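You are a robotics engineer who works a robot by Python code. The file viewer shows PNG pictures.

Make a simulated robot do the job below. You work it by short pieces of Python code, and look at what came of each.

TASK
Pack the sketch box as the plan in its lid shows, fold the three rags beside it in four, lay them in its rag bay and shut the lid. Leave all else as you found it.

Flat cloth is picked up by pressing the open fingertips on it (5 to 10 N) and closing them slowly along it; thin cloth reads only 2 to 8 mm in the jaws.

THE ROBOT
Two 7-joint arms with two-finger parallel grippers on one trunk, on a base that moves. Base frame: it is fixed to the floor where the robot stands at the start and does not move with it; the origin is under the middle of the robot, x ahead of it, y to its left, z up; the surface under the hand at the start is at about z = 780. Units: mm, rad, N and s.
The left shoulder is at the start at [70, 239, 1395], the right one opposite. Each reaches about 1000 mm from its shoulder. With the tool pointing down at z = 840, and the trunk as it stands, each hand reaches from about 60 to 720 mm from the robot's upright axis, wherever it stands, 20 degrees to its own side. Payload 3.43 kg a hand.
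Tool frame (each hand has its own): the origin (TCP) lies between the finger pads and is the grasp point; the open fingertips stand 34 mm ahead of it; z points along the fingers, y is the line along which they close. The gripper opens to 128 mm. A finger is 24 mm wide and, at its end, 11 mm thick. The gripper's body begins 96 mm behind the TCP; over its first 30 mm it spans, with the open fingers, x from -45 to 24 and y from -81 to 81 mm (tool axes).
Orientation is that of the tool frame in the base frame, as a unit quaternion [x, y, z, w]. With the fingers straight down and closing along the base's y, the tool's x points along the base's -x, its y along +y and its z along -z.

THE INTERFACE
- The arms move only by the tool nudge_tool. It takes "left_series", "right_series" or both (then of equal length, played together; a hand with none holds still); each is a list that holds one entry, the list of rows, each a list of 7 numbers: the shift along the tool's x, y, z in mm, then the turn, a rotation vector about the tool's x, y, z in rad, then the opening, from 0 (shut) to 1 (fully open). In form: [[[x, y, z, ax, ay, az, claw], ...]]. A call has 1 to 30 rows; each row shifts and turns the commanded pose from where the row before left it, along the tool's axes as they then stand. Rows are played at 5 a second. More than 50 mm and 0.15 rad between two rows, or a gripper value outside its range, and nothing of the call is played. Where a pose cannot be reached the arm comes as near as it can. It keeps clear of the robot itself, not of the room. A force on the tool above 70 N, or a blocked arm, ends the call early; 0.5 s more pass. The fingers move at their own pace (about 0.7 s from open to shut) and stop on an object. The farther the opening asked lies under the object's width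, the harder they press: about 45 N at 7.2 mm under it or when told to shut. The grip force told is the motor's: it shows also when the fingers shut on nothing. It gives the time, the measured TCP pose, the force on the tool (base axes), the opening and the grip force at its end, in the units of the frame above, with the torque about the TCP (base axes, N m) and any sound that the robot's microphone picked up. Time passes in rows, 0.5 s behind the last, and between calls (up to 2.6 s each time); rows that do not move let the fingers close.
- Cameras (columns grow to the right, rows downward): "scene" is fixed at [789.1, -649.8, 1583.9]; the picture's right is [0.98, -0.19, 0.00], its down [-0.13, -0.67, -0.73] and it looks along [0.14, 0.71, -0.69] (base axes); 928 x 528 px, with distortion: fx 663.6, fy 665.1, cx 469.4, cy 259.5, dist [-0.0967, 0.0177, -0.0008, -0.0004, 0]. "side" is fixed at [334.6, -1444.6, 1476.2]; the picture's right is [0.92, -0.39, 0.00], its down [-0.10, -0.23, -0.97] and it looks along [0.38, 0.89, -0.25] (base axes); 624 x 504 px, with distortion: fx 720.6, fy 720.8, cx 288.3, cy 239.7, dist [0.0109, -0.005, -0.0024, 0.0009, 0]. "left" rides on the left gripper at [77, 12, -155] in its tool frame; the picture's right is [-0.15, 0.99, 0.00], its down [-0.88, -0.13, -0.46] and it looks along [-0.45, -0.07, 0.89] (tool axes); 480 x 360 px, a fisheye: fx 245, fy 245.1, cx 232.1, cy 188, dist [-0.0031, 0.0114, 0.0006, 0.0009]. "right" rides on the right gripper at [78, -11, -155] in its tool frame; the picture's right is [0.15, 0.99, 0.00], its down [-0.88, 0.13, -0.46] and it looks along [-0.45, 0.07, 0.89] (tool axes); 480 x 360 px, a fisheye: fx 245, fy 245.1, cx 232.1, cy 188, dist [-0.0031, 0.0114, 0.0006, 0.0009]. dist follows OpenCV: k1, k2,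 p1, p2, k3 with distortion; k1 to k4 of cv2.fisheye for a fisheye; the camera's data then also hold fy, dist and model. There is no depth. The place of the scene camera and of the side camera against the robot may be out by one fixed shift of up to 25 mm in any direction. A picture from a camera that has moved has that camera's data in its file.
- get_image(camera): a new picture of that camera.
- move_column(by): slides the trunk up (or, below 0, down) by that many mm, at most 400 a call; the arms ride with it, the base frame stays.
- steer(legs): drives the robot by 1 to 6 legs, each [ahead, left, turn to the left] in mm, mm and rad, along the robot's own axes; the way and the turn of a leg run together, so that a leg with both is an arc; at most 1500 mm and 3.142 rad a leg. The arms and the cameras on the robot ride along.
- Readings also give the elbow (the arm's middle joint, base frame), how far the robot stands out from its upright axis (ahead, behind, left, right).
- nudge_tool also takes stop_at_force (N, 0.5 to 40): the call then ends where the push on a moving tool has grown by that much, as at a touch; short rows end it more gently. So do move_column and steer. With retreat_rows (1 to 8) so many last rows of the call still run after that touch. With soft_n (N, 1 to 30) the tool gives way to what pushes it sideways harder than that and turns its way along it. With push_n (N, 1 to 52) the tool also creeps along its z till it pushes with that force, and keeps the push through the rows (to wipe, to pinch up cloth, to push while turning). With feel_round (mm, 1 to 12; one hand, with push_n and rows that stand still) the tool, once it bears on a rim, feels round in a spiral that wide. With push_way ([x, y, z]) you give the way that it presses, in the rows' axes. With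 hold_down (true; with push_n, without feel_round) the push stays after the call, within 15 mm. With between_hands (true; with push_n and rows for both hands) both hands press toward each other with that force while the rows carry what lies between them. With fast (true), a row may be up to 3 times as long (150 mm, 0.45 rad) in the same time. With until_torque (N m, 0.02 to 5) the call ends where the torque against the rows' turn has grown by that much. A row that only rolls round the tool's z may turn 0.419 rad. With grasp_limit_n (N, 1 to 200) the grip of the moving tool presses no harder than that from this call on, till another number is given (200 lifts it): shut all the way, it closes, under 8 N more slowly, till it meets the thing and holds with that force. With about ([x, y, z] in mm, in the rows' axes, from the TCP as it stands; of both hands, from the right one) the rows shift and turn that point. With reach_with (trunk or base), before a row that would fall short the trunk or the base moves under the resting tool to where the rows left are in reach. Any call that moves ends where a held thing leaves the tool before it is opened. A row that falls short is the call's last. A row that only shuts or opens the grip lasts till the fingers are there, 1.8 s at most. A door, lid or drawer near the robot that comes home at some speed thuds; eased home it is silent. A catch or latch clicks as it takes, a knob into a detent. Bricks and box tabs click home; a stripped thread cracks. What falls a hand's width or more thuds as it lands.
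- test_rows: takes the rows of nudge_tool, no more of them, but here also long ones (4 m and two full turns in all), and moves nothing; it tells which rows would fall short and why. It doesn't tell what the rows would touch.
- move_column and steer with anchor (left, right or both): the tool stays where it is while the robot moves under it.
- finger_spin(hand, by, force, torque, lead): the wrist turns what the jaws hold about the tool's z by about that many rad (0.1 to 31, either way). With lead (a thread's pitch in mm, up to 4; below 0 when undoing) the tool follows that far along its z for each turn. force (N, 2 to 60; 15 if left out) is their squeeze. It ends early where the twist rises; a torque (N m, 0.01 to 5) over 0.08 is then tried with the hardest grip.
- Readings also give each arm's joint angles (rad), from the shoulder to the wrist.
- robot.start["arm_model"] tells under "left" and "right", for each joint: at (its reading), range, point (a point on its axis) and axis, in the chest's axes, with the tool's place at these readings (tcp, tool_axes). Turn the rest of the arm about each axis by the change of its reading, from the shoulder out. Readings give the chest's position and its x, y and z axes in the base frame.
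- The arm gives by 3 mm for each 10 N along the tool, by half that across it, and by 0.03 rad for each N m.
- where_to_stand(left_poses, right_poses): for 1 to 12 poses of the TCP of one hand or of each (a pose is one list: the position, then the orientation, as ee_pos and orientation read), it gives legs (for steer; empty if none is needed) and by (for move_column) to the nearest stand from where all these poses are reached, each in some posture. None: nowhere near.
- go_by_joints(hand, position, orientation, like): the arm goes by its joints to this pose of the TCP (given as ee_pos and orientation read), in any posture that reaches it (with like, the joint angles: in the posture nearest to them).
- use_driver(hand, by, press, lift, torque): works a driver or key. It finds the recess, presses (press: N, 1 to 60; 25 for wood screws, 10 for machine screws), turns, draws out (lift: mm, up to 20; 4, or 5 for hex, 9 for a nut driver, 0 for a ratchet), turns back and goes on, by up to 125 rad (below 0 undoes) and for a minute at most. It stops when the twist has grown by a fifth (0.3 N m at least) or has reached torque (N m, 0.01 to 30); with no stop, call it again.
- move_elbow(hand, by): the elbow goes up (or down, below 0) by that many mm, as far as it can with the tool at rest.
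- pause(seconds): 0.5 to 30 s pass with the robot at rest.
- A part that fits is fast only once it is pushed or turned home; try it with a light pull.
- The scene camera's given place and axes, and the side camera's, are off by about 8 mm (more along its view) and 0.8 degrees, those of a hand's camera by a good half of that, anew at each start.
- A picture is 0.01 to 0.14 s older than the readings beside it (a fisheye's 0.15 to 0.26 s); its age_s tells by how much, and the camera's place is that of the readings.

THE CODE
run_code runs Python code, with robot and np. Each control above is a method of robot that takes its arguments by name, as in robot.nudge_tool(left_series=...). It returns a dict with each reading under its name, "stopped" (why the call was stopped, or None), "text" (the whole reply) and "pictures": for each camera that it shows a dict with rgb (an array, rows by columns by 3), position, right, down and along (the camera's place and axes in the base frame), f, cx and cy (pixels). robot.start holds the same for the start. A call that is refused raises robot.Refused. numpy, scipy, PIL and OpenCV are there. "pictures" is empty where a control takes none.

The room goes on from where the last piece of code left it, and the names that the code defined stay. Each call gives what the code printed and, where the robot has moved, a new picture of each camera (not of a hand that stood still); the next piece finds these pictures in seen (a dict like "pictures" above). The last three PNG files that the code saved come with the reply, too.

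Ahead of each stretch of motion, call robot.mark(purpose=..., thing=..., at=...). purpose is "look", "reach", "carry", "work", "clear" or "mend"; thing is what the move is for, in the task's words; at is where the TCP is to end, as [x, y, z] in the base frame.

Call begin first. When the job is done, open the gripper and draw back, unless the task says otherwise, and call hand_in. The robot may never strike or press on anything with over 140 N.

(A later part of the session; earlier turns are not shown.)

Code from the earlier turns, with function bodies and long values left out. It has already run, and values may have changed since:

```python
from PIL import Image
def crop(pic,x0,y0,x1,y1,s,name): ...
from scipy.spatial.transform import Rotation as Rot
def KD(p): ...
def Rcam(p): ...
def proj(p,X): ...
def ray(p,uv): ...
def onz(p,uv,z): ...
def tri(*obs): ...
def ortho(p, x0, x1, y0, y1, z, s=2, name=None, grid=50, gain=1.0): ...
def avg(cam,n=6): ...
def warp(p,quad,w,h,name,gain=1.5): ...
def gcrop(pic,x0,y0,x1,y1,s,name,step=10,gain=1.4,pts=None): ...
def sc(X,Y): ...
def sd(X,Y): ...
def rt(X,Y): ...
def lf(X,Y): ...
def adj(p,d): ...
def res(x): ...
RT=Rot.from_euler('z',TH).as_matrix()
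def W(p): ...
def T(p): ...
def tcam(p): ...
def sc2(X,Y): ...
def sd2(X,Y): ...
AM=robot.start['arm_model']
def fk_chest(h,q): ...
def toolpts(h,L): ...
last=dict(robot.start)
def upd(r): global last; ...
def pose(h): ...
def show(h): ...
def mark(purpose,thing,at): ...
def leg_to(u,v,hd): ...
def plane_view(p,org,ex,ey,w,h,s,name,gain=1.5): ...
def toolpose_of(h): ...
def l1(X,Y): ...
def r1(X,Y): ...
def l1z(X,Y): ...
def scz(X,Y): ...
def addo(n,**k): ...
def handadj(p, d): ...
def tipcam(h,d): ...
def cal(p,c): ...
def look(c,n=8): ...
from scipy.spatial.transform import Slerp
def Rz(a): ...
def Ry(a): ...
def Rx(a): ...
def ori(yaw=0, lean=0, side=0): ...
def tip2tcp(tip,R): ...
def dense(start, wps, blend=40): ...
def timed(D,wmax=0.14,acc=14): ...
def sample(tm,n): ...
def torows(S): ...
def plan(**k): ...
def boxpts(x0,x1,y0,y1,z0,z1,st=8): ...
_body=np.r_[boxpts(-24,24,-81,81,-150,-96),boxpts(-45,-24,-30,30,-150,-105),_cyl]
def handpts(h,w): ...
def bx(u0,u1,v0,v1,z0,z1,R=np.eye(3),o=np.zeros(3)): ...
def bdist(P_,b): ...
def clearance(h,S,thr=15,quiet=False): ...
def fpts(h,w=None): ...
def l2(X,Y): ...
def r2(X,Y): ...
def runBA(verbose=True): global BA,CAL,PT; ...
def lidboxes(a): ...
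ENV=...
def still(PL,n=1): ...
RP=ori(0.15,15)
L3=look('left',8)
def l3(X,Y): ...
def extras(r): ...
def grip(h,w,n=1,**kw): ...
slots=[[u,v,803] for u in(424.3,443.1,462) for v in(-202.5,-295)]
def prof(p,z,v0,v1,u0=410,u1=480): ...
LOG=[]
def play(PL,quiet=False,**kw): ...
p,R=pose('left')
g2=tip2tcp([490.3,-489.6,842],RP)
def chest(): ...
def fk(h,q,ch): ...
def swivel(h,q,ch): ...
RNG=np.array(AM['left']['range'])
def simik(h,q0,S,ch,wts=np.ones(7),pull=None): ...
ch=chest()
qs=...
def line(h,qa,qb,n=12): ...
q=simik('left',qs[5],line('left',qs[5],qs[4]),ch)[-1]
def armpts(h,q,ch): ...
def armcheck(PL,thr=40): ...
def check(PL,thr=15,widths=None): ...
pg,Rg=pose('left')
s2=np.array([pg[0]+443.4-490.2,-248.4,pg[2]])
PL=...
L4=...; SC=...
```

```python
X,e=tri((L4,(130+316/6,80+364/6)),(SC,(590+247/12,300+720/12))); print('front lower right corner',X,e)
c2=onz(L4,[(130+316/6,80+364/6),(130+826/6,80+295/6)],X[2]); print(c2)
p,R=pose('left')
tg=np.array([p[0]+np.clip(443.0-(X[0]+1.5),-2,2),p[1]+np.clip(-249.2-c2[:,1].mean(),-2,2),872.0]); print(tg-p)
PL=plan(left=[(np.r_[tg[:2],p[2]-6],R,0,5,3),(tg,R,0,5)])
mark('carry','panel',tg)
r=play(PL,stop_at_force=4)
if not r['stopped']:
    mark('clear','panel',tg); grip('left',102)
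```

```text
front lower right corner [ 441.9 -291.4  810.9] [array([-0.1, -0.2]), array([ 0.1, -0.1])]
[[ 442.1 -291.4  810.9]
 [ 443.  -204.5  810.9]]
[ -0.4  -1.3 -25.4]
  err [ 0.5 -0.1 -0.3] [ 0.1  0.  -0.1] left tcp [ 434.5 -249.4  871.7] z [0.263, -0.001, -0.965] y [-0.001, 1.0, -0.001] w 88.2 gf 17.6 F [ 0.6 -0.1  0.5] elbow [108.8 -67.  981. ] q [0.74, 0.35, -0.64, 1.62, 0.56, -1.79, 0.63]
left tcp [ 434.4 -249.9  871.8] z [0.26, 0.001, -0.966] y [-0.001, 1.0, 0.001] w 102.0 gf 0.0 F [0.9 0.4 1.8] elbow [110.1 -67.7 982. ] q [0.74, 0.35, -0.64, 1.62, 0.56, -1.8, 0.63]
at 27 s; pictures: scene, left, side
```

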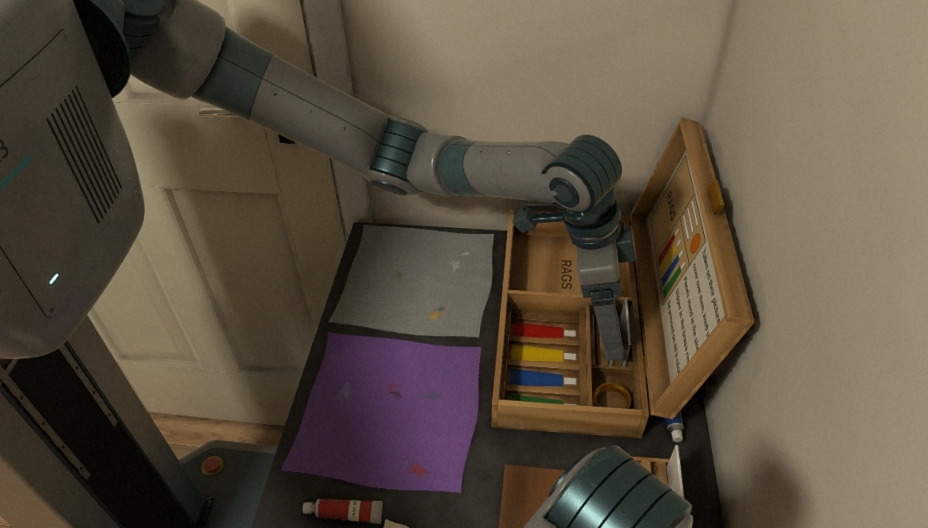

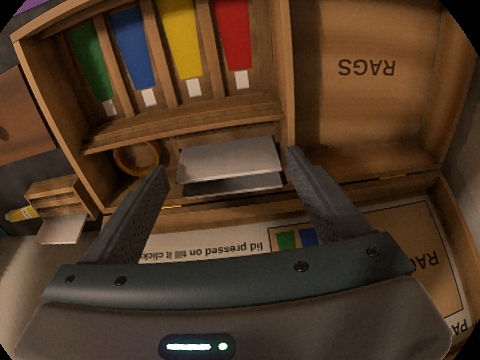

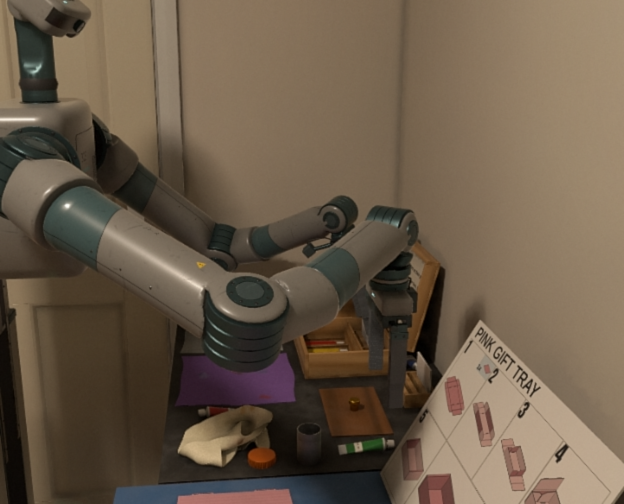

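```python
def simik(h,q0,S,ch,mg=0.05):
    q=np.array(q0,float); p0,Rq,_,_=fk(h,q,ch); off=p0-S[0][0]; Ro=Rq@S[0][1].T; out=[q.copy()]
    for p,R,w in S[1:]:
        for it in range(8):
            pp,RR,pts,axs=fk(h,q,ch)
            e=np.r_[(p+off-pp)/300,Rot.from_matrix(Ro@R@RR.T).as_rotvec()]
            J=np.vstack([np.cross(axs,pp-pts).T/300,axs.T])
            Ji=J.T@np.linalg.inv(J@J.T+1e-4*np.eye(6)); dq=Ji@e
            n=np.linalg.svd(J)[2][-1]; qn=q+dq; viol=np.clip(qn,RNG[:,0]+mg,RNG[:,1]-mg)-qn
            k=np.argmax(np.abs(viol))
            if abs(viol[k])>1e-6 and abs(n[k])>0.03: dq=dq+n*np.clip(viol[k]/n[k],-0.08,0.08)
            q=q+dq
        out.append(q.copy())
    return np.array(out)
for h,q0,S,q1,c_ in LOG: print(np.round(simik(h,q0,S,c_)[-1]-q1,2).tolist())
ENV['q2']=bx(441.5,445,-293.5,-205,785,850)
p,R=pose('left'); RQ=ori(0.15,24)
g3=tip2tcp([510,-489.7,842.5],RQ)
PL=plan(left=[(p+[-3,0,32],RP,104,14,14),(g3+[-40,40,38],RQ,104,40,20),(g3+[-5,0,34],RQ,104,20,14),(g3,RQ,104,12)])
Q=check(PL)
s1=tip2tcp([426.5,-249,842.5],RQ)
S=sample(timed(dense((g3,RQ,88),[(g3+[0,0,36],RQ,88,16,14),(g3+[-45,25,62],RQ,88,25,20),(s1+[0,-25,62],RQ,88,35,20),(s1+[0,0,46],RQ,88,20,14),(s1+[0,0,22],RQ,88,12),(s1,RQ,88,5)])),20)
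clearance('left',S)
Q2=simik('left',Q['left'][-1],S,chest()); print([round(fk('left',q,chest())[2][3][1]) for q in Q2],Q2[:,5].min())
```

```text
[0.01, 0.01, -0.03, -0.01, 0.04, 0.01, 0.02]
[-0.0, -0.01, 0.01, -0.0, -0.01, -0.01, -0.01]
[-0.0, 0.0, -0.0, 0.0, 0.0, -0.0, 0.0]
left 13 rows; near: {('fing', 'div'): (0.4, 0.0), ('fing', 'q3'): (8.8, 0.0), ('fing', 'q2'): (6.1, 0.0), ('fing', 'lidR'): (7.5, 8.5), ('fing', 'p3'): (7.7, 13.0)}
  left arm near {'wallL': (19, 1)} limit margins [1.89, 0.32, 1.73, 0.86, 2.28, 0.15, 2.18] end q [0.9, -0.08, -0.84, 1.19, 0.3, -1.58, 0.8] elbow [ 161.2 -255.2 1018.5]
  between arms (51, 11)
every row is in reach
left 20 rows; near: {('fing', 'p3'): (-0.3, 0.5), ('fing', 'q2'): (3.9, 19.5), ('fing', 'div'): (2.1, 20.0), ('fing', 'div2'): (14.0, 20.0)}
[-255, -255, -255, -250, -238, -225, -203, -178, -153, -128, -104, -80, -60, -49, -46, -45, -45, -45, -45, -45, -45] -1.8795373069894774
at 27 s; pictures: scene, side
```

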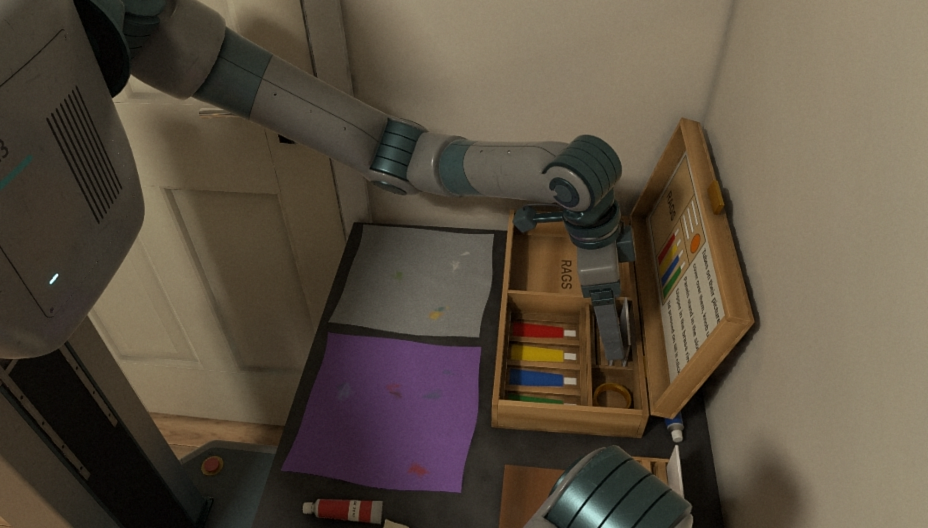

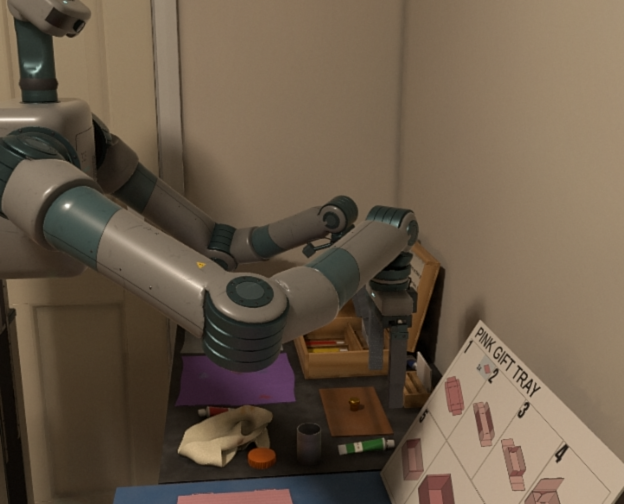

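```python
PL=plan(left=[(p+[-3,0,32],RP,104,14,14),(g3+[-55,25,38],RQ,104,40,20),(g3+[-5,0,34],RQ,104,20,14),(g3,RQ,104,12)])
clearance('left',PL['left'])
mark('reach','panel',g3)
r=play(PL)
r=upd(robot.move_elbow(hand='left',by=-24)); print(r['stopped'],extras(r))
grip('left',0); ENV.pop('p3')
pg,Rg=pose('left'); print(pg-g3)
s1=np.array([pg[0]+424.7-508.9,-249.0,pg[2]])
PL=plan(left=[(pg+[0,0,36],RQ,0,16,14),(pg+[-55,15,62],RQ,0,25,20),(s1+[0,-25,62],RQ,0,35,20),(s1+[0,0,46],RQ,0,20,14),(s1+[0,0,22],RQ,0,12)])
Q=check(PL,widths=88)
```

```text
left 13 rows; near: {('fing', 'div'): (0.4, 0.0), ('fing', 'q3'): (8.8, 0.0), ('fing', 'q2'): (6.1, 0.0), ('fing', 'p3'): (7.7, 13.0)}
  err [-0.1 -0.5  0. ] [ 0.  -0.1 -0.2] left tcp [ 496.1 -490.2  873.6] z [0.408, -0.001, -0.913] y [0.001, 1.0, -0.0] w 102.0 gf 0.2 F [ 0.9 -0.2 -0.5] elbow [ 162.  -254.7 1018. ] q [0.9, -0.08, -0.83, 1.2, 0.3, -1.58, 0.79]
None []
left tcp [ 496.2 -489.8  873.7] z [0.406, -0.002, -0.914] y [-0.003, 1.0, -0.003] w 88.2 gf 16.9 F [ 1.2 -0.2 -0.9] elbow [ 140.4 -286.4  998. ] q [0.82, -0.16, -0.64, 1.2, 0.12, -1.61, 0.65]
[ 0.  -0.1  0.1]
left 14 rows; near: {}
  left arm near {} limit margins [1.74, 0.24, 1.93, 0.65, 2.51, 0.05, 2.34] end q [0.59, 0.28, -0.45, 1.84, 0.34, -1.85, 0.52] elbow [ 68.3 -93.5 935.3]
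  between arms (52, 3)
every row is in reach
at 32 s; pictures: scene, left, side
```

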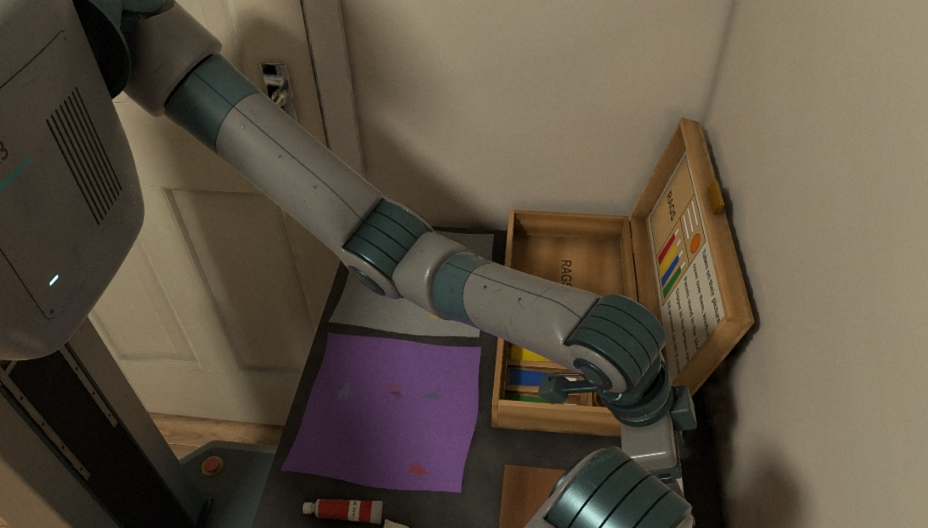

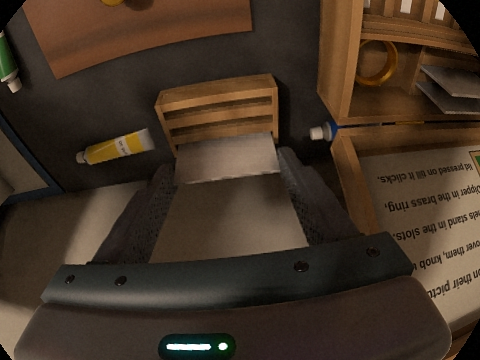

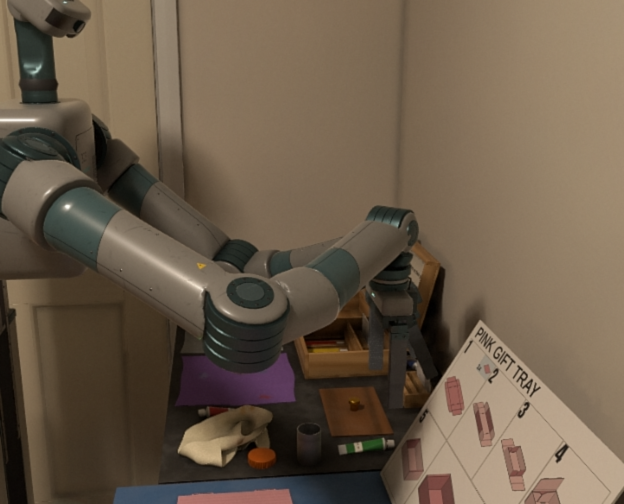

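```python
L5=look('left',12)
mark('carry','panel',s1+[0,0,-1])
r=play(still(PL,1))
L4=look('left',8); SC=look('scene',10)
gcrop(L4,130,60,330,210,6,'a.png',20,pts=proj(L4,slots))
gcrop(SC,575,300,645,390,12,'b.png',10,pts=proj(SC,slots))
gcrop(L5,60,60,380,200,4.5,'c.png',20,gain=2)
```

```text
err [0.4 0.8 0.2] [ 0.2 -0.2 -0.1] left tcp [ 412.4 -248.2  895.9] z [0.409, 0.002, -0.912] y [-0.001, 1.0, 0.002] w 88.2 gf 16.9 F [ 0.7  0.  -0.9] elbow [  65.8 -107.4  928. ] q [0.57, 0.24, -0.4, 1.84, 0.29, -1.87, 0.47]
at 36 s; pictures: scene, left, side, a.png, b.png, c.png
```

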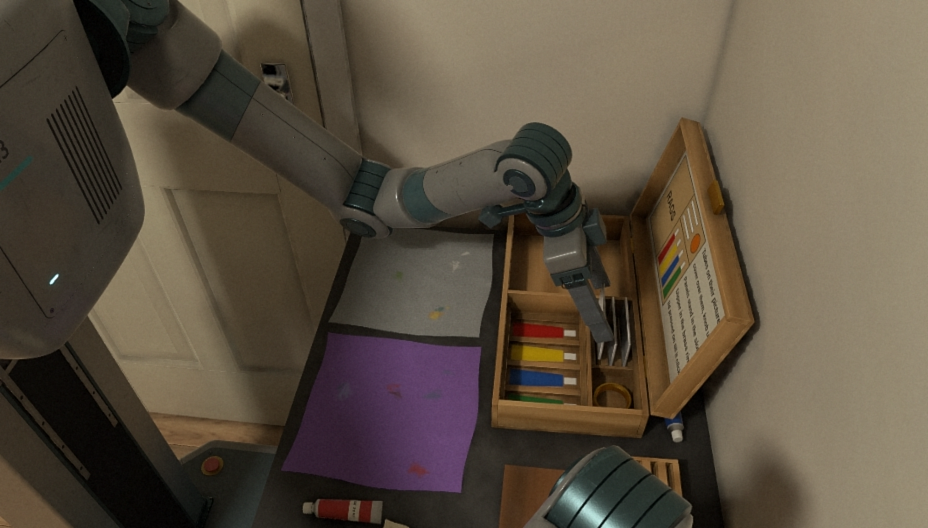

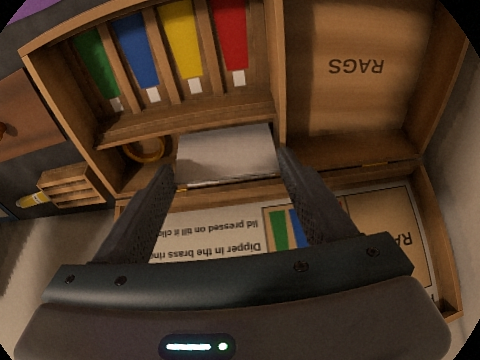

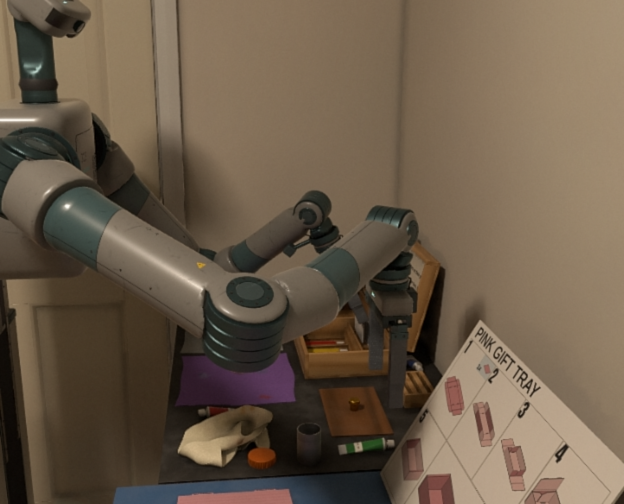

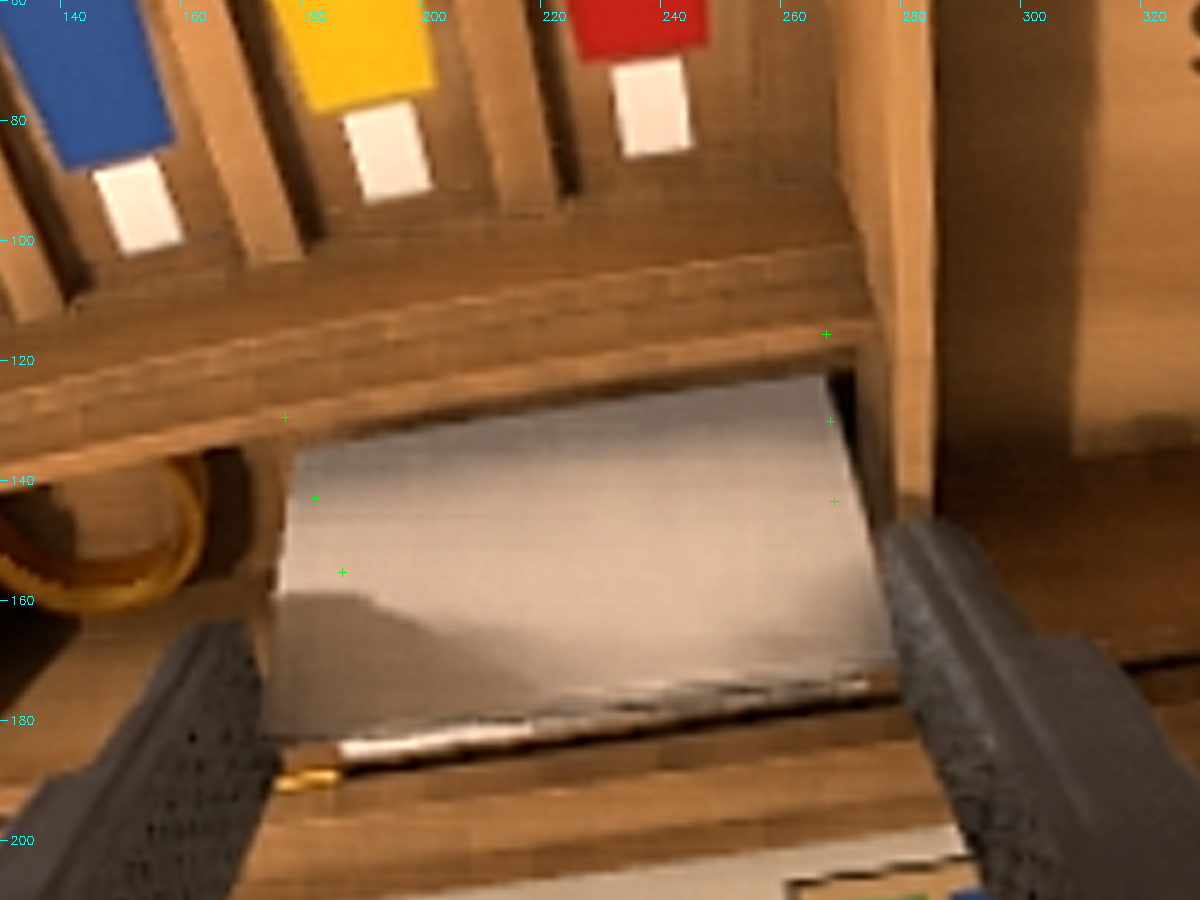

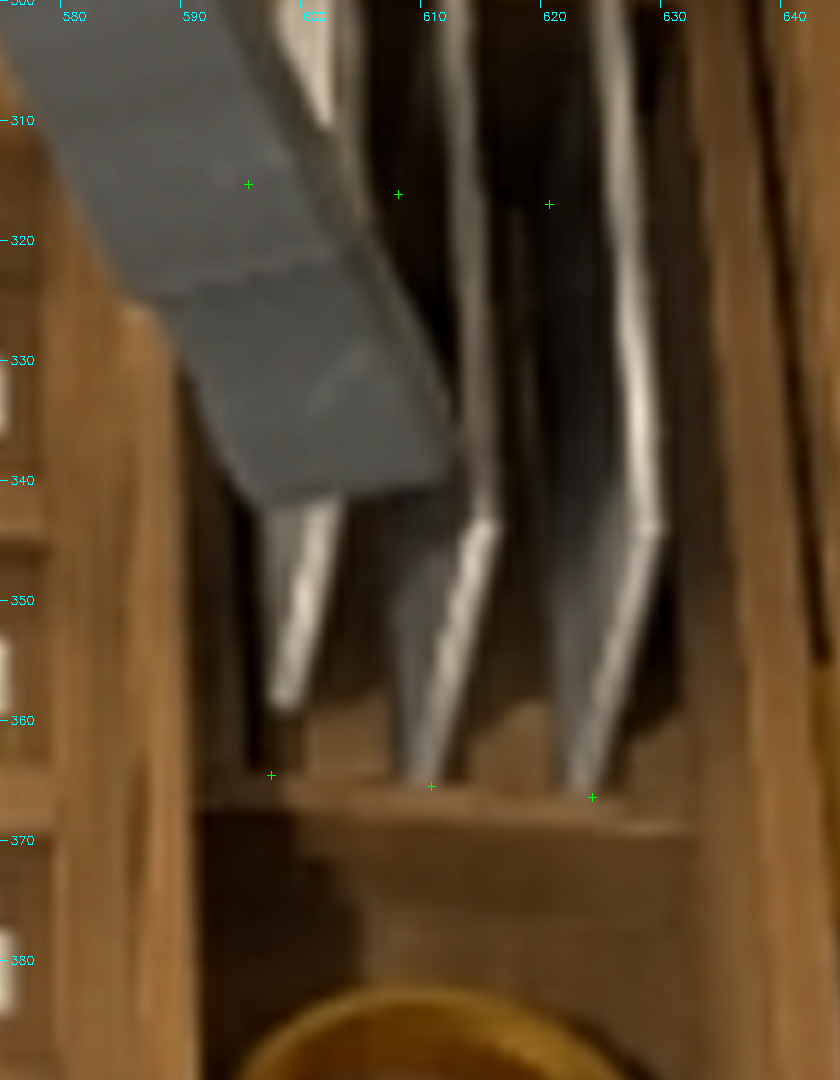

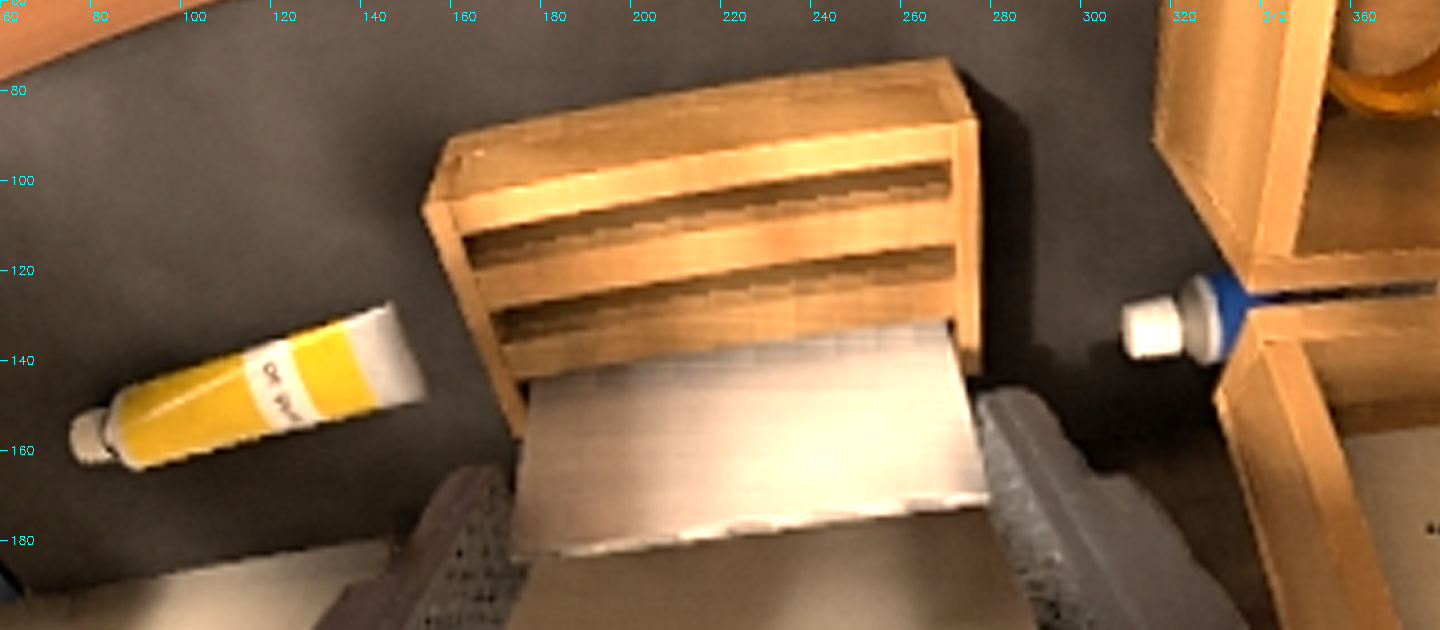

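```python
X,e=tri((L4,(130+297/6,60+452/6)),(SC,(575+271/12,300+710/12))); print('front lower right corner',X,e)
c2=onz(L4,[(130+297/6,60+452/6),(130+826/6,60+373/6)],X[2]); print(c2)
p,R=pose('left')
tg=np.array([p[0]+np.clip(424.0-(X[0]+1.5),-2,2),p[1]+np.clip(-249.2-c2[:,1].mean(),-2,2),872.5]); print(tg-p)
PL=plan(left=[(np.r_[tg[:2],p[2]-6],R,0,5,3),(tg,R,0,5)])
mark('carry','panel',tg)
r=play(PL,stop_at_force=4)
if not r['stopped']:
    mark('clear','panel',tg); grip('left',102)
a=ortho(L5,470,580,-430,-340,791,6,None,10,2); b=ortho(SC,470,580,-430,-340,791,6,None,10,2)
c=ortho(L5,470,580,-680,-560,791,6,None,10,2); d=ortho(BA['R2'],470,580,-680,-560,791,6,None,10,2)
Image.fromarray(np.vstack([np.hstack([a,b]),np.hstack([c,d])])).save('a.png')
a=ortho(BA['scene'],40,220,-600,-490,790,6,None,10,1.6); b=ortho(BA['right'],40,220,-600,-490,790,6,None,10,1.6)
Image.fromarray(np.vstack([a,b])).save('b.png')
```

```text
front lower right corner [ 423.9 -292.3  812.6] [array([-0.5, -0.7]), array([ 0.5, -0.3])]
[[ 424.9 -292.1  812.6]
 [ 425.1 -204.1  812.6]]
[ -1.4  -1.1 -23.4]
  err [ 0.1 -0.6  0.1] [ 0.   0.  -0.1] left tcp [ 411.  -249.9  872.6] z [0.409, 0.002, -0.912] y [0.001, 1.0, 0.002] w 88.2 gf 16.4 F [ 1.2 -0.7 -0.7] elbow [  55.3 -107.4  920. ] q [0.54, 0.24, -0.42, 1.82, 0.28, -1.81, 0.46]
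left tcp [ 410.8 -249.6  872.5] z [0.409, 0.002, -0.912] y [0.001, 1.0, 0.002] w 102.0 gf 0.1 F [ 1.1 -0.4 -0.3] elbow [  55.3 -107.4  920. ] q [0.54, 0.24, -0.42, 1.82, 0.28, -1.81, 0.46]
at 38 s; pictures: scene, left, side, a.png, b.png
```

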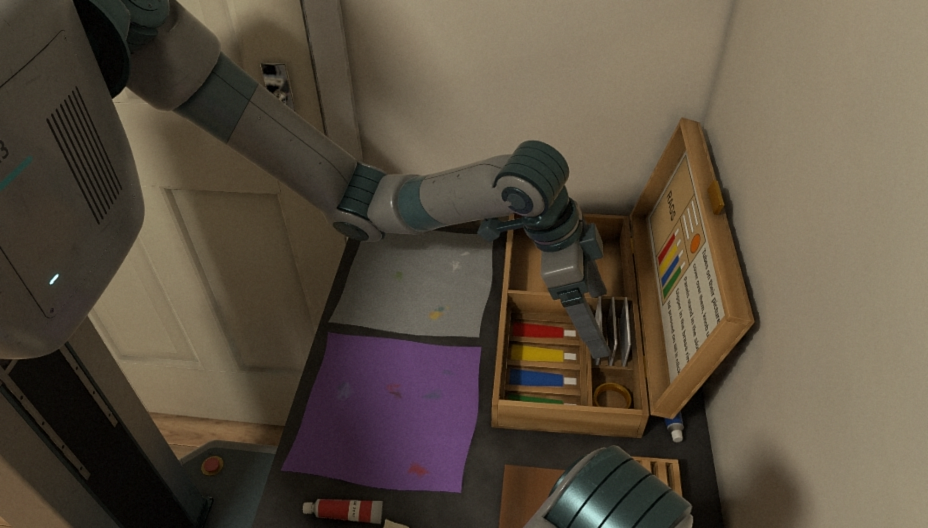

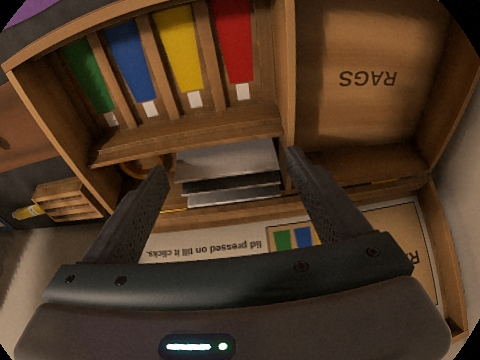

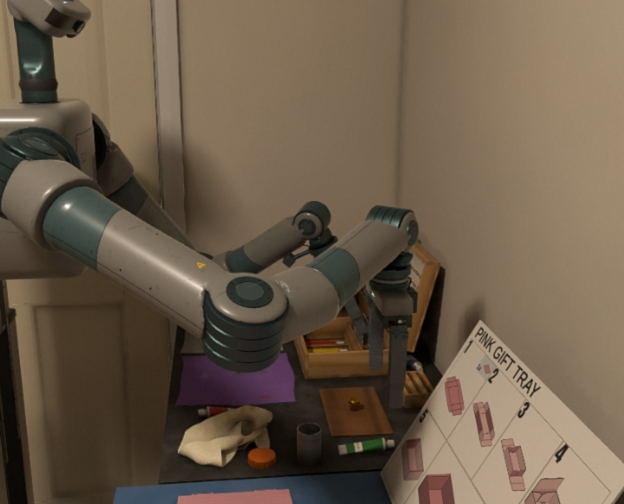

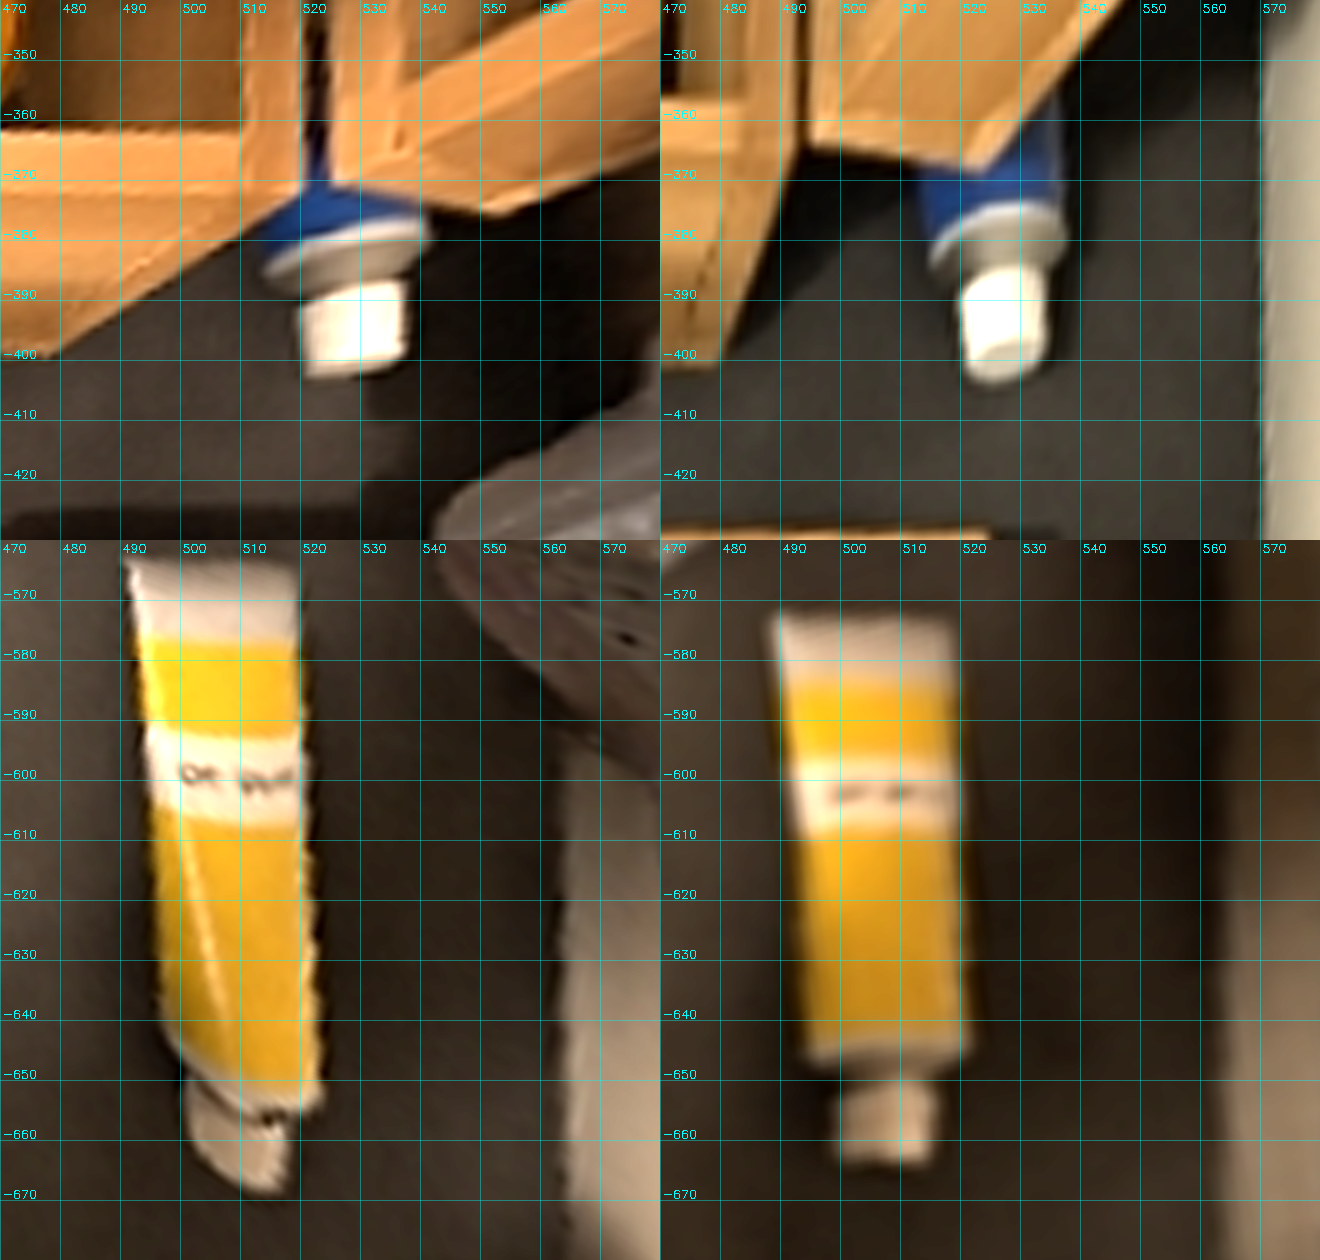

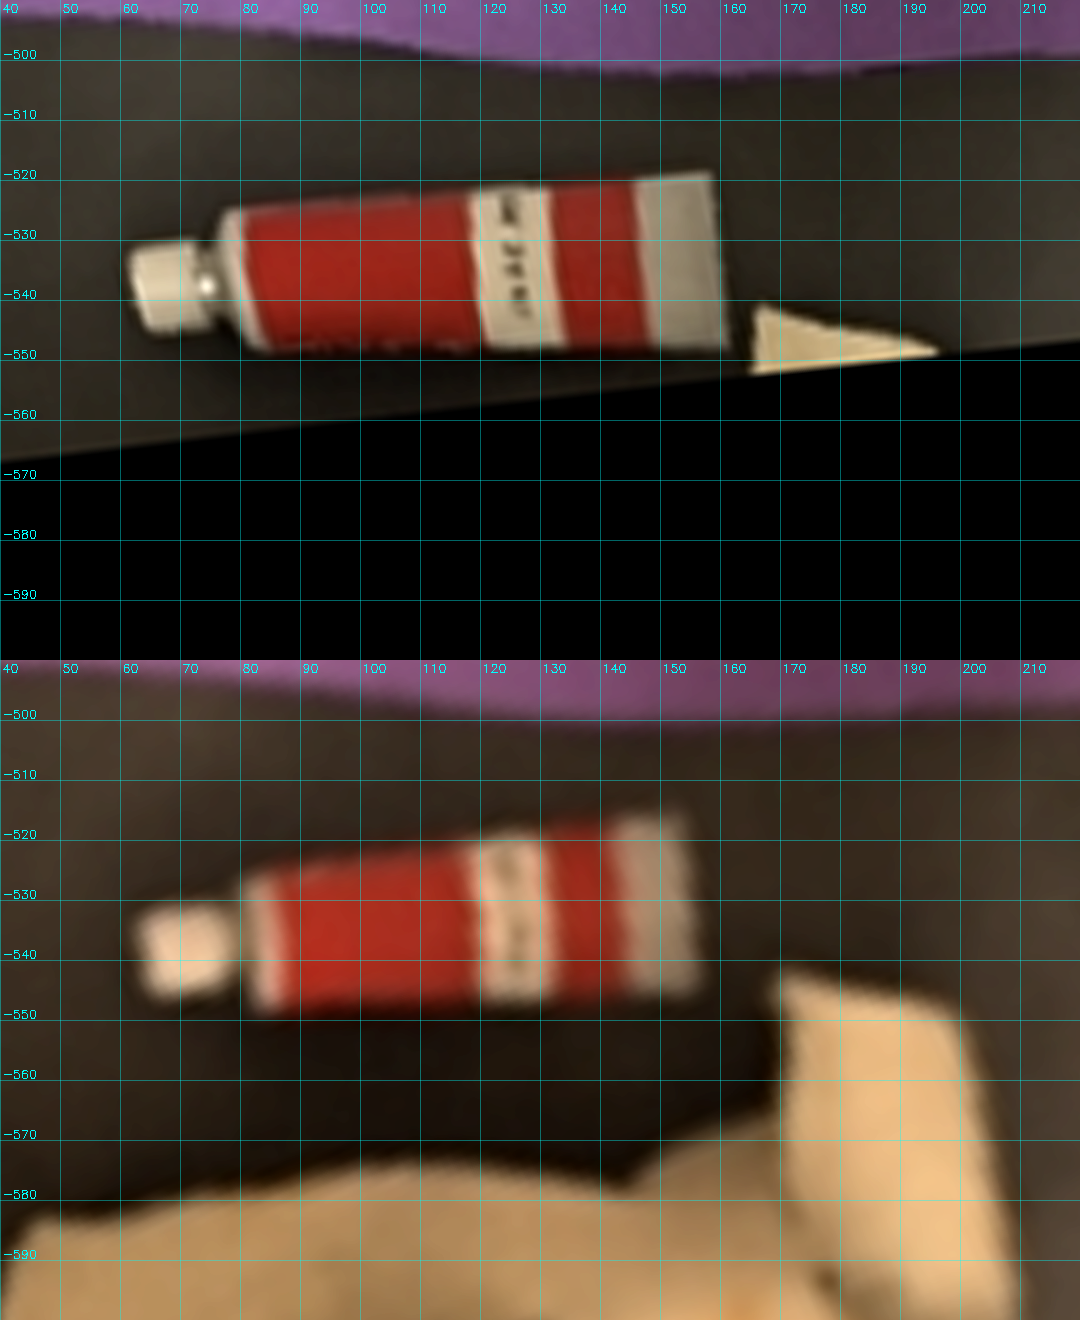

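```python
ENV['q1']=bx(422.5,426,-293.5,-205,785,850)
def selfmove(h,q,ch,dz):
    q=np.array(q,float); p0,R0_,pts,_=fk(h,q,ch); z1=pts[3][2]+dz
    for it in range(300):
        pp,RR,pts,axs=fk(h,q,ch); J=np.vstack([np.cross(axs,pp-pts).T/300,axs.T]); n=np.linalg.svd(J)[2][-1]
        e=np.r_[(p0-pp)/300,Rot.from_matrix(R0_@RR.T).as_rotvec()]
        g=(fk(h,q+n*1e-3,ch)[2][3][2]-pts[3][2])/1e-3; err=z1-pts[3][2]
        if abs(err)<0.2 or abs(g)<3: break
        q=q+np.linalg.pinv(J)@e+n*np.clip(err/g,-0.02,0.02)
    return q
def armnear(h,Q,ch,thr=60):
    res={}
    for i,q in enumerate(Q):
        P_,rad,_=armpts(h,q,ch)
        for nme,b in ENV.items():
            d=min(bdist(P_[k:k+1],b)-rad[k] for k in range(len(P_)))
            if d<thr and d<res.get(nme,(1e9,))[0]: res[nme]=(round(float(d)),i)
    return res
ch=chest(); p,R=pose('left')
for dz in (0,-12,-18):
    q0=selfmove('left',last['left_joint angles'],ch,dz)
    for tg,ln in (([250,-150,920],40),([250,-200,930],45),([290,-130,940],45)):
        S=plan(left=[(p+[-8,0,32],ori(0,27),102,14,14),(np.array(tg,float),ori(0,ln),60,40)])['left']
        Q=simik('left',q0,S,ch); print(dz,round(swivel('left',q0,ch)),tg,ln,round(swivel('left',Q[-1],ch)),fk('left',Q[-1],ch)[2][3],np.round(Q[-1],2).tolist(),round(Q[:,5].min(),2),armnear('left',Q,ch))
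```

```text
0 25 [250, -150, 920] 40 35 [-120.2    7.6  893.9] [0.09, 0.52, -0.19, 2.47, 0.3, -1.73, 0.51] -1.86 {'wallL': (-56, 9), 'handle': (-50, 9), 'table': (52, 5)}
0 25 [250, -200, 930] 45 32 [-108.6  -21.8  881.1] [0.12, 0.45, -0.34, 2.51, 0.12, -1.73, 0.57] -1.86 {'wallL': (-26, 8), 'handle': (-27, 8), 'table': (47, 5)}
0 25 [290, -130, 940] 45 36 [-105.    16.3  901.9] [0.13, 0.54, -0.14, 2.4, 0.32, -1.63, 0.48] -1.85 {'wallL': (-64, 8), 'handle': (-56, 8), 'table': (57, 5)}
-12 18 [250, -150, 920] 40 26 [-125.3  -39.8  870.4] [0.07, 0.39, -0.09, 2.47, 0.27, -1.77, 0.36] -1.89 {'table': (37, 5), 'handle': (-13, 9), 'wallL': (-8, 9)}
-12 18 [250, -200, 930] 45 23 [-121.1  -66.6  861.2] [0.08, 0.33, -0.24, 2.51, 0.09, -1.75, 0.41] -1.89 {'table': (34, 5), 'handle': (8, 8), 'wallL': (19, 8)}
-12 18 [290, -130, 940] 45 26 [-106.7  -30.3  877.7] [0.12, 0.41, -0.04, 2.4, 0.29, -1.67, 0.33] -1.88 {'table': (41, 5), 'handle': (-21, 8), 'wallL': (-18, 8)}
-18 12 [250, -150, 920] 40 20 [-126.3  -74.   858.1] [0.07, 0.3, -0.02, 2.47, 0.23, -1.8, 0.25] -1.9 {'table': (29, 5), 'handle': (14, 9), 'wallL': (26, 9)}
-18 12 [250, -200, 930] 45 17 [-127.6  -99.9  850.8] [0.06, 0.25, -0.18, 2.51, 0.07, -1.75, 0.31] -1.9 {'table': (29, 5), 'handle': (34, 8), 'wallL': (52, 8)}
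-18 12 [290, -130, 940] 45 20 [-105.5  -64.   864.9] [0.12, 0.32, 0.02, 2.4, 0.27, -1.7, 0.22] -1.89 {'table': (32, 5), 'handle': (6, 8), 'wallL': (16, 8)}
at 38 s; pictures: none, as the robot has not moved
```

```python
def seg(start,wps,n=None):
    tm=timed(dense(start,wps)); return sample(tm,n or int(np.ceil(tm[0][-1])))
ch=chest(); pr,Rr=pose('right')
# rough sweep of the right arm over the box
sweep=[]
for tip,Rk in (([362,-226,790],ori(0,0,10)),([362,-270,790],ori(0,0,18)),([362,-358,790],ori(0,0,-4)),([348,-292,822],ori()),([443,-346,835],ori(0,8))):
    g=tip2tcp(tip,Rk); S=seg((pr,Rr,40),[(g+[0,0,75],Rk,40,40),(g,Rk,40,15)])
    Q=simik('right',last['right_joint angles'],S,ch); print(tip,np.round(Q[-1],2).tolist(),fk('right',Q[-1],ch)[2][3],clearance('right',S[-2:],8,True))
    for q,(p_,R_,w) in list(zip(Q,S))[::2]+[(Q[-1],S[-1])]:
        P_,rad,_=armpts('right',q,ch); H=np.vstack(list(handpts('right',w).values()))[::12]@R_.T+p_
        sweep.append(np.c_[np.r_[P_,H],np.r_[rad,np.zeros(len(H))]])
sweep=np.vstack(sweep); sweep=sweep[sweep[:,1]>-450]
p,R=pose('left'); out=[]
for dz in (0,-15):
  q0=selfmove('left',last['left_joint angles'],ch,dz)
  for u in (440,490):
    for v in (-100,-150):
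      for z in (1100,1200,1290):
        for ln in (45,70):
          tg=np.array([u,v,z],float); Rk=ori(0,ln)
          S=seg((p,R,102),[(p+[-5,0,35],ori(0,27),102,14,14),(tg,Rk,102,45)])
          Q=simik('left',q0,S,ch); an=armnear('left',Q,ch,200)
          P_,rad,_=armpts('left',Q[-1],ch); H=np.vstack(list(handpts('left',102).values()))[::12]@Rk.T+tg
          A=np.r_[P_,H]; ra=np.r_[rad,np.zeros(len(H))]
          d=(np.linalg.norm(A[:,None]-sweep[None,:,:3],axis=2)-ra[:,None]-sweep[None,:,3]).min()
          hc=min(bdist(H,b) for b in ENV.values())
          out.append((min(d,hc,min(a[0] for a in an.values())),dz,u,v,z,ln,round(d),round(hc),an.get('wallL'),round(Q[:,5].min(),2)))
for o in sorted(out,reverse=True)[:10]: print(o)
print([o for o in sorted(out,reverse=True) if o[1]==0][:3])
```

```text
[362, -226, 790] [1.05, -0.2, -1.26, 0.98, -2.14, 1.44, -2.05] [ 179.3 -560.4 1068.4] {('fing', 'div'): (-2.9, 1.0), ('fing', 'floor'): (-0.9, 1.0), ('fing', 'table'): (4.6, 1.0)}
[362, -270, 790] [0.98, -0.02, -1.2, 1.22, -2.11, 1.39, -2.06] [ 177.6 -639.7 1036.3] {('fing', 'floor'): (-2.1, 1.0), ('fing', 'table'): (0.4, 1.0)}
[362, -358, 790] [1.07, -0.02, -1.33, 1.2, -2.16, 1.67, -1.99] [ 195.  -635.8 1067.3] {('fing', 'boxR'): (-2.9, 1.0), ('fing', 'floor'): (2.3, 1.0), ('fing', 'table'): (7.8, 1.0)}
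[348, -292, 822] [1.1, -0.12, -1.31, 1.18, -2.13, 1.66, -1.94] [ 195.8 -596.  1082. ] {}
[443, -346, 835] [1.16, -0.05, -1.28, 1.09, -2.2, 1.56, -2.08] [ 209.6 -625.1 1101.4] {}
(41, -15, 490, -150, 1290, 70, 109, 54, (41, 14), np.float64(-1.91))
(36, -15, 440, -150, 1290, 70, 105, 89, (36, 13), np.float64(-1.95))
(35, -15, 490, -150, 1200, 70, 38, 54, (35, 12), np.float64(-1.89))
(28, -15, 440, -150, 1200, 70, 32, 89, (28, 11), np.float64(-1.89))
(np.float64(17.253109312647027), -15, 490, -150, 1100, 45, 17, 51, (44, 10), np.float64(-1.9))
(14, -15, 490, -100, 1100, 45, 56, 39, (14, 10), np.float64(-1.9))
(11, -15, 490, -100, 1290, 70, 138, 39, (11, 14), np.float64(-1.91))
(6, -15, 490, -100, 1200, 70, 76, 39, (6, 12), np.float64(-1.89))
(6, -15, 440, -100, 1100, 45, 46, 39, (6, 10), np.float64(-1.93))
(5, -15, 440, -100, 1290, 70, 132, 39, (5, 14), np.float64(-1.94))
[(0, 0, 490, -150, 1100, 45, 17, 51, (0, 10), np.float64(-1.87)), (-3, 0, 490, -150, 1290, 70, 112, 54, (-3, 14), np.float64(-1.88)), (-6, 0, 490, -150, 1200, 45, 77, 59, (-6, 12), np.float64(-1.95))]
at 38 s; pictures: none, as the robot has not moved
```

```python
tc=tipcam('left',CAL['left'])
def onx(c,uv,x):
    d=ray(c,uv); t=(x-c['position'][0])/d[:,0]; return c['position']+d*t[:,None]
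print(onx(tc,[l3(1065,342),l3(1100,333),l3(1145,340),l3(1235,450),l3(1290,450),l3(1440,608)],11.5)-[0,105.5/2,0])
print(onx(tc,[(328,156),(350,188),(395,229)],12)-[0,64,0])
gcrop(L3,270,130,400,260,8,'a.png',10,2.0,proj(tc,[[12,52.7+t,z] for t,z in((0,34),(11,34),(11,5),(17,5),(17,-30),(17,-60),(17,-80))]))
for v in (-200,-230,-260):
  for z,ln in ((1270,70),(1290,60),(1240,60)):
    tg=np.array([490,v,z],float); Rk=ori(0,ln)
    S=seg((p,R,102),[(p+[-5,0,35],ori(0,27),102,14,14),(tg,Rk,102,45)])
    Q=simik('left',last['left_joint angles'],S,ch); an=armnear('left',Q,ch,200)
    P_,rad,_=armpts('left',Q[-1],ch); H=np.vstack(list(handpts('left',102).values()))[::12]@Rk.T+tg
    A=np.r_[P_,H]; ra=np.r_[rad,np.zeros(len(H))]
    d=(np.linalg.norm(A[:,None]-sweep[None,:,:3],axis=2)-ra[:,None]-sweep[None,:,3]).min()
    print(v,z,ln,round(d),an.get('wallL'),round(Q[:,5].min(),2),fk('left',Q[-1],ch)[2][3])
```

```text
[[ 11.5  -0.3  31.5]
 [ 11.5   5.   33.4]
 [ 11.5  10.   28.5]
 [ 11.5  10.1 -10.4]
 [ 11.5  16.  -12.2]
 [ 11.5  17.4 -49.1]]
[[ 12.   11.8   1.2]
 [ 12.    7.3 -46.5]
 [ 12.   12.4 -85.1]]
-200 1270 70 75 (26, 13) -1.87 [ 167.3  -74.1 1054.8]
-200 1290 60 98 (36, 13) -1.95 [ 195.7  -83.9 1104.8]
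-200 1240 60 68 (32, 12) -1.9 [ 174.2  -79.8 1063.3]
-230 1270 70 58 (46, 12) -1.88 [ 174.9  -94.  1056.8]
-230 1290 60 83 (44, 8) -1.95 [ 201.5  -95.7 1110.8]
-230 1240 60 49 (52, 11) -1.91 [ 181.2 -100.1 1064.9]
-260 1270 70 47 (56, 3) -1.88 [ 181.7 -114.4 1059.4]
-260 1290 60 70 (48, 8) -1.95 [ 207.3 -108.8 1117.4]
-260 1240 60 35 (57, 3) -1.92 [ 187.3 -120.8 1067.1]
at 38 s; pictures: a.png
```

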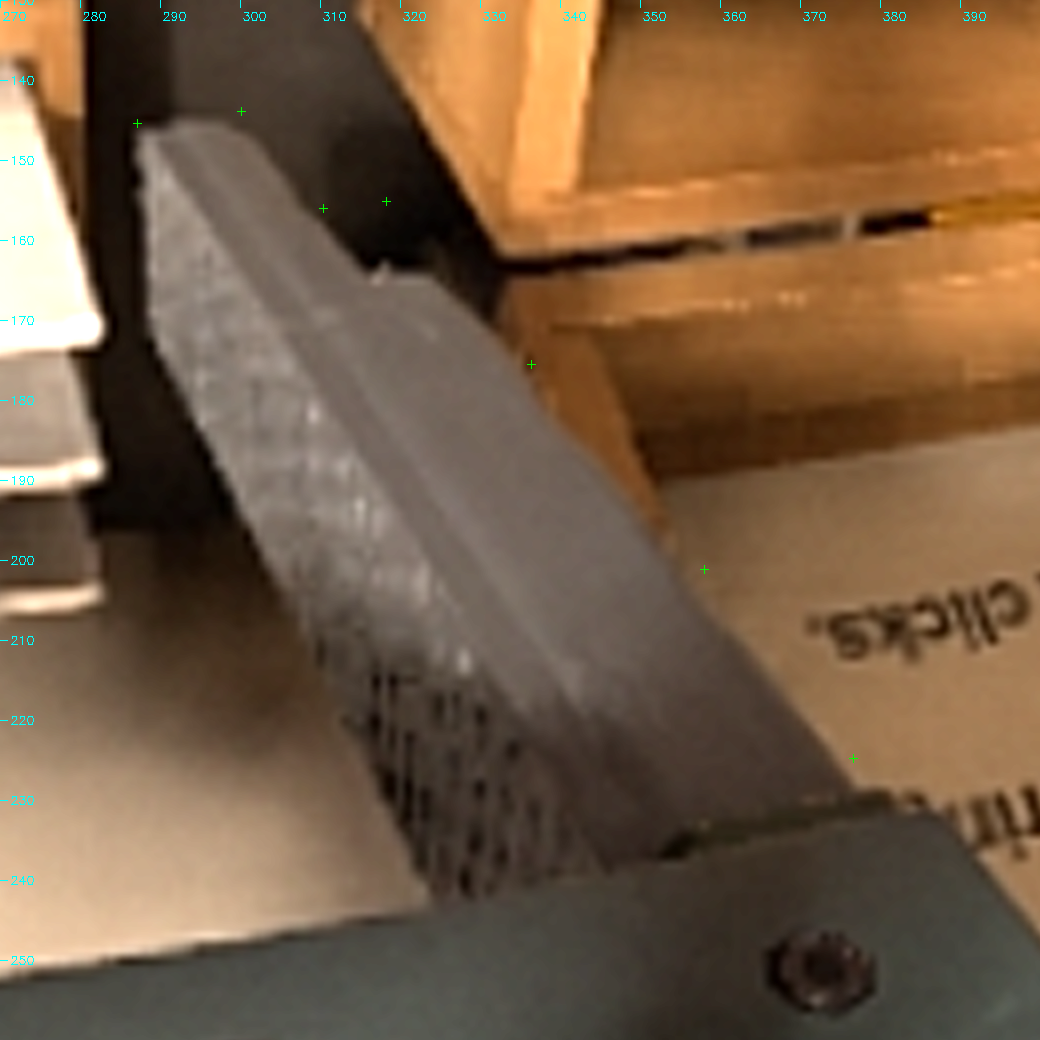

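```python
def handpts(h,w):
    f=np.vstack([boxpts(-12,12,w/2,w/2+11,-9,34,4),boxpts(-12,12,w/2,w/2+17,-96,-9,5)])
    s=1 if h=='left' else -1
    return {'fing':np.r_[f,f*[1,-1,1]],'body':_body,'cam':boxpts(58,102,s*12-20,s*12+20,-195,-148)}
ortho(BA['R2'],290,430,-720,-640,788,8,'a.png',10,1.6)
p,R=pose('left')
RG=ori(-3.4,0,-3); gg=tip2tcp([366,-680.6,784],RG)
PL=plan(left=[(p+[-5,0,35],ori(0,27),102,14,14),(np.array([490,-245,1275.]),ori(0,68),102,45)],
        right=[(gg+[0,0,45],RG,44,25,20),(gg,RG,44,10)])
Q=check(PL)
```

```text
left 13 rows; near: {('fing', 'div'): (1.2, 0.0), ('fing', 'div2'): (12.6, 0.0), ('fing', 'q2'): (8.7, 0.0), ('fing', 'q1'): (6.5, 0.5)}
right 13 rows; near: {('fing', 'table'): (2.2, 13.0)}
  left arm near {} limit margins [1.69, 0.64, 2.15, 0.45, 2.58, 0.11, 2.52] end q [1.01, 0.24, -0.36, 2.03, 0.16, -1.77, 0.44] elbow [ 184.8 -106.7 1068.6]
  right arm near {} limit margins [1.86, 1.03, 1.38, 0.84, 0.78, 0.24, 0.72] end q [0.96, 0.63, -1.19, 1.6, -2.08, 1.62, -2.21] elbow [ 122.1 -905.9 1067.8]
  between arms (270, 5)
every row is in reach
at 38 s; pictures: scene, side, a.png
```

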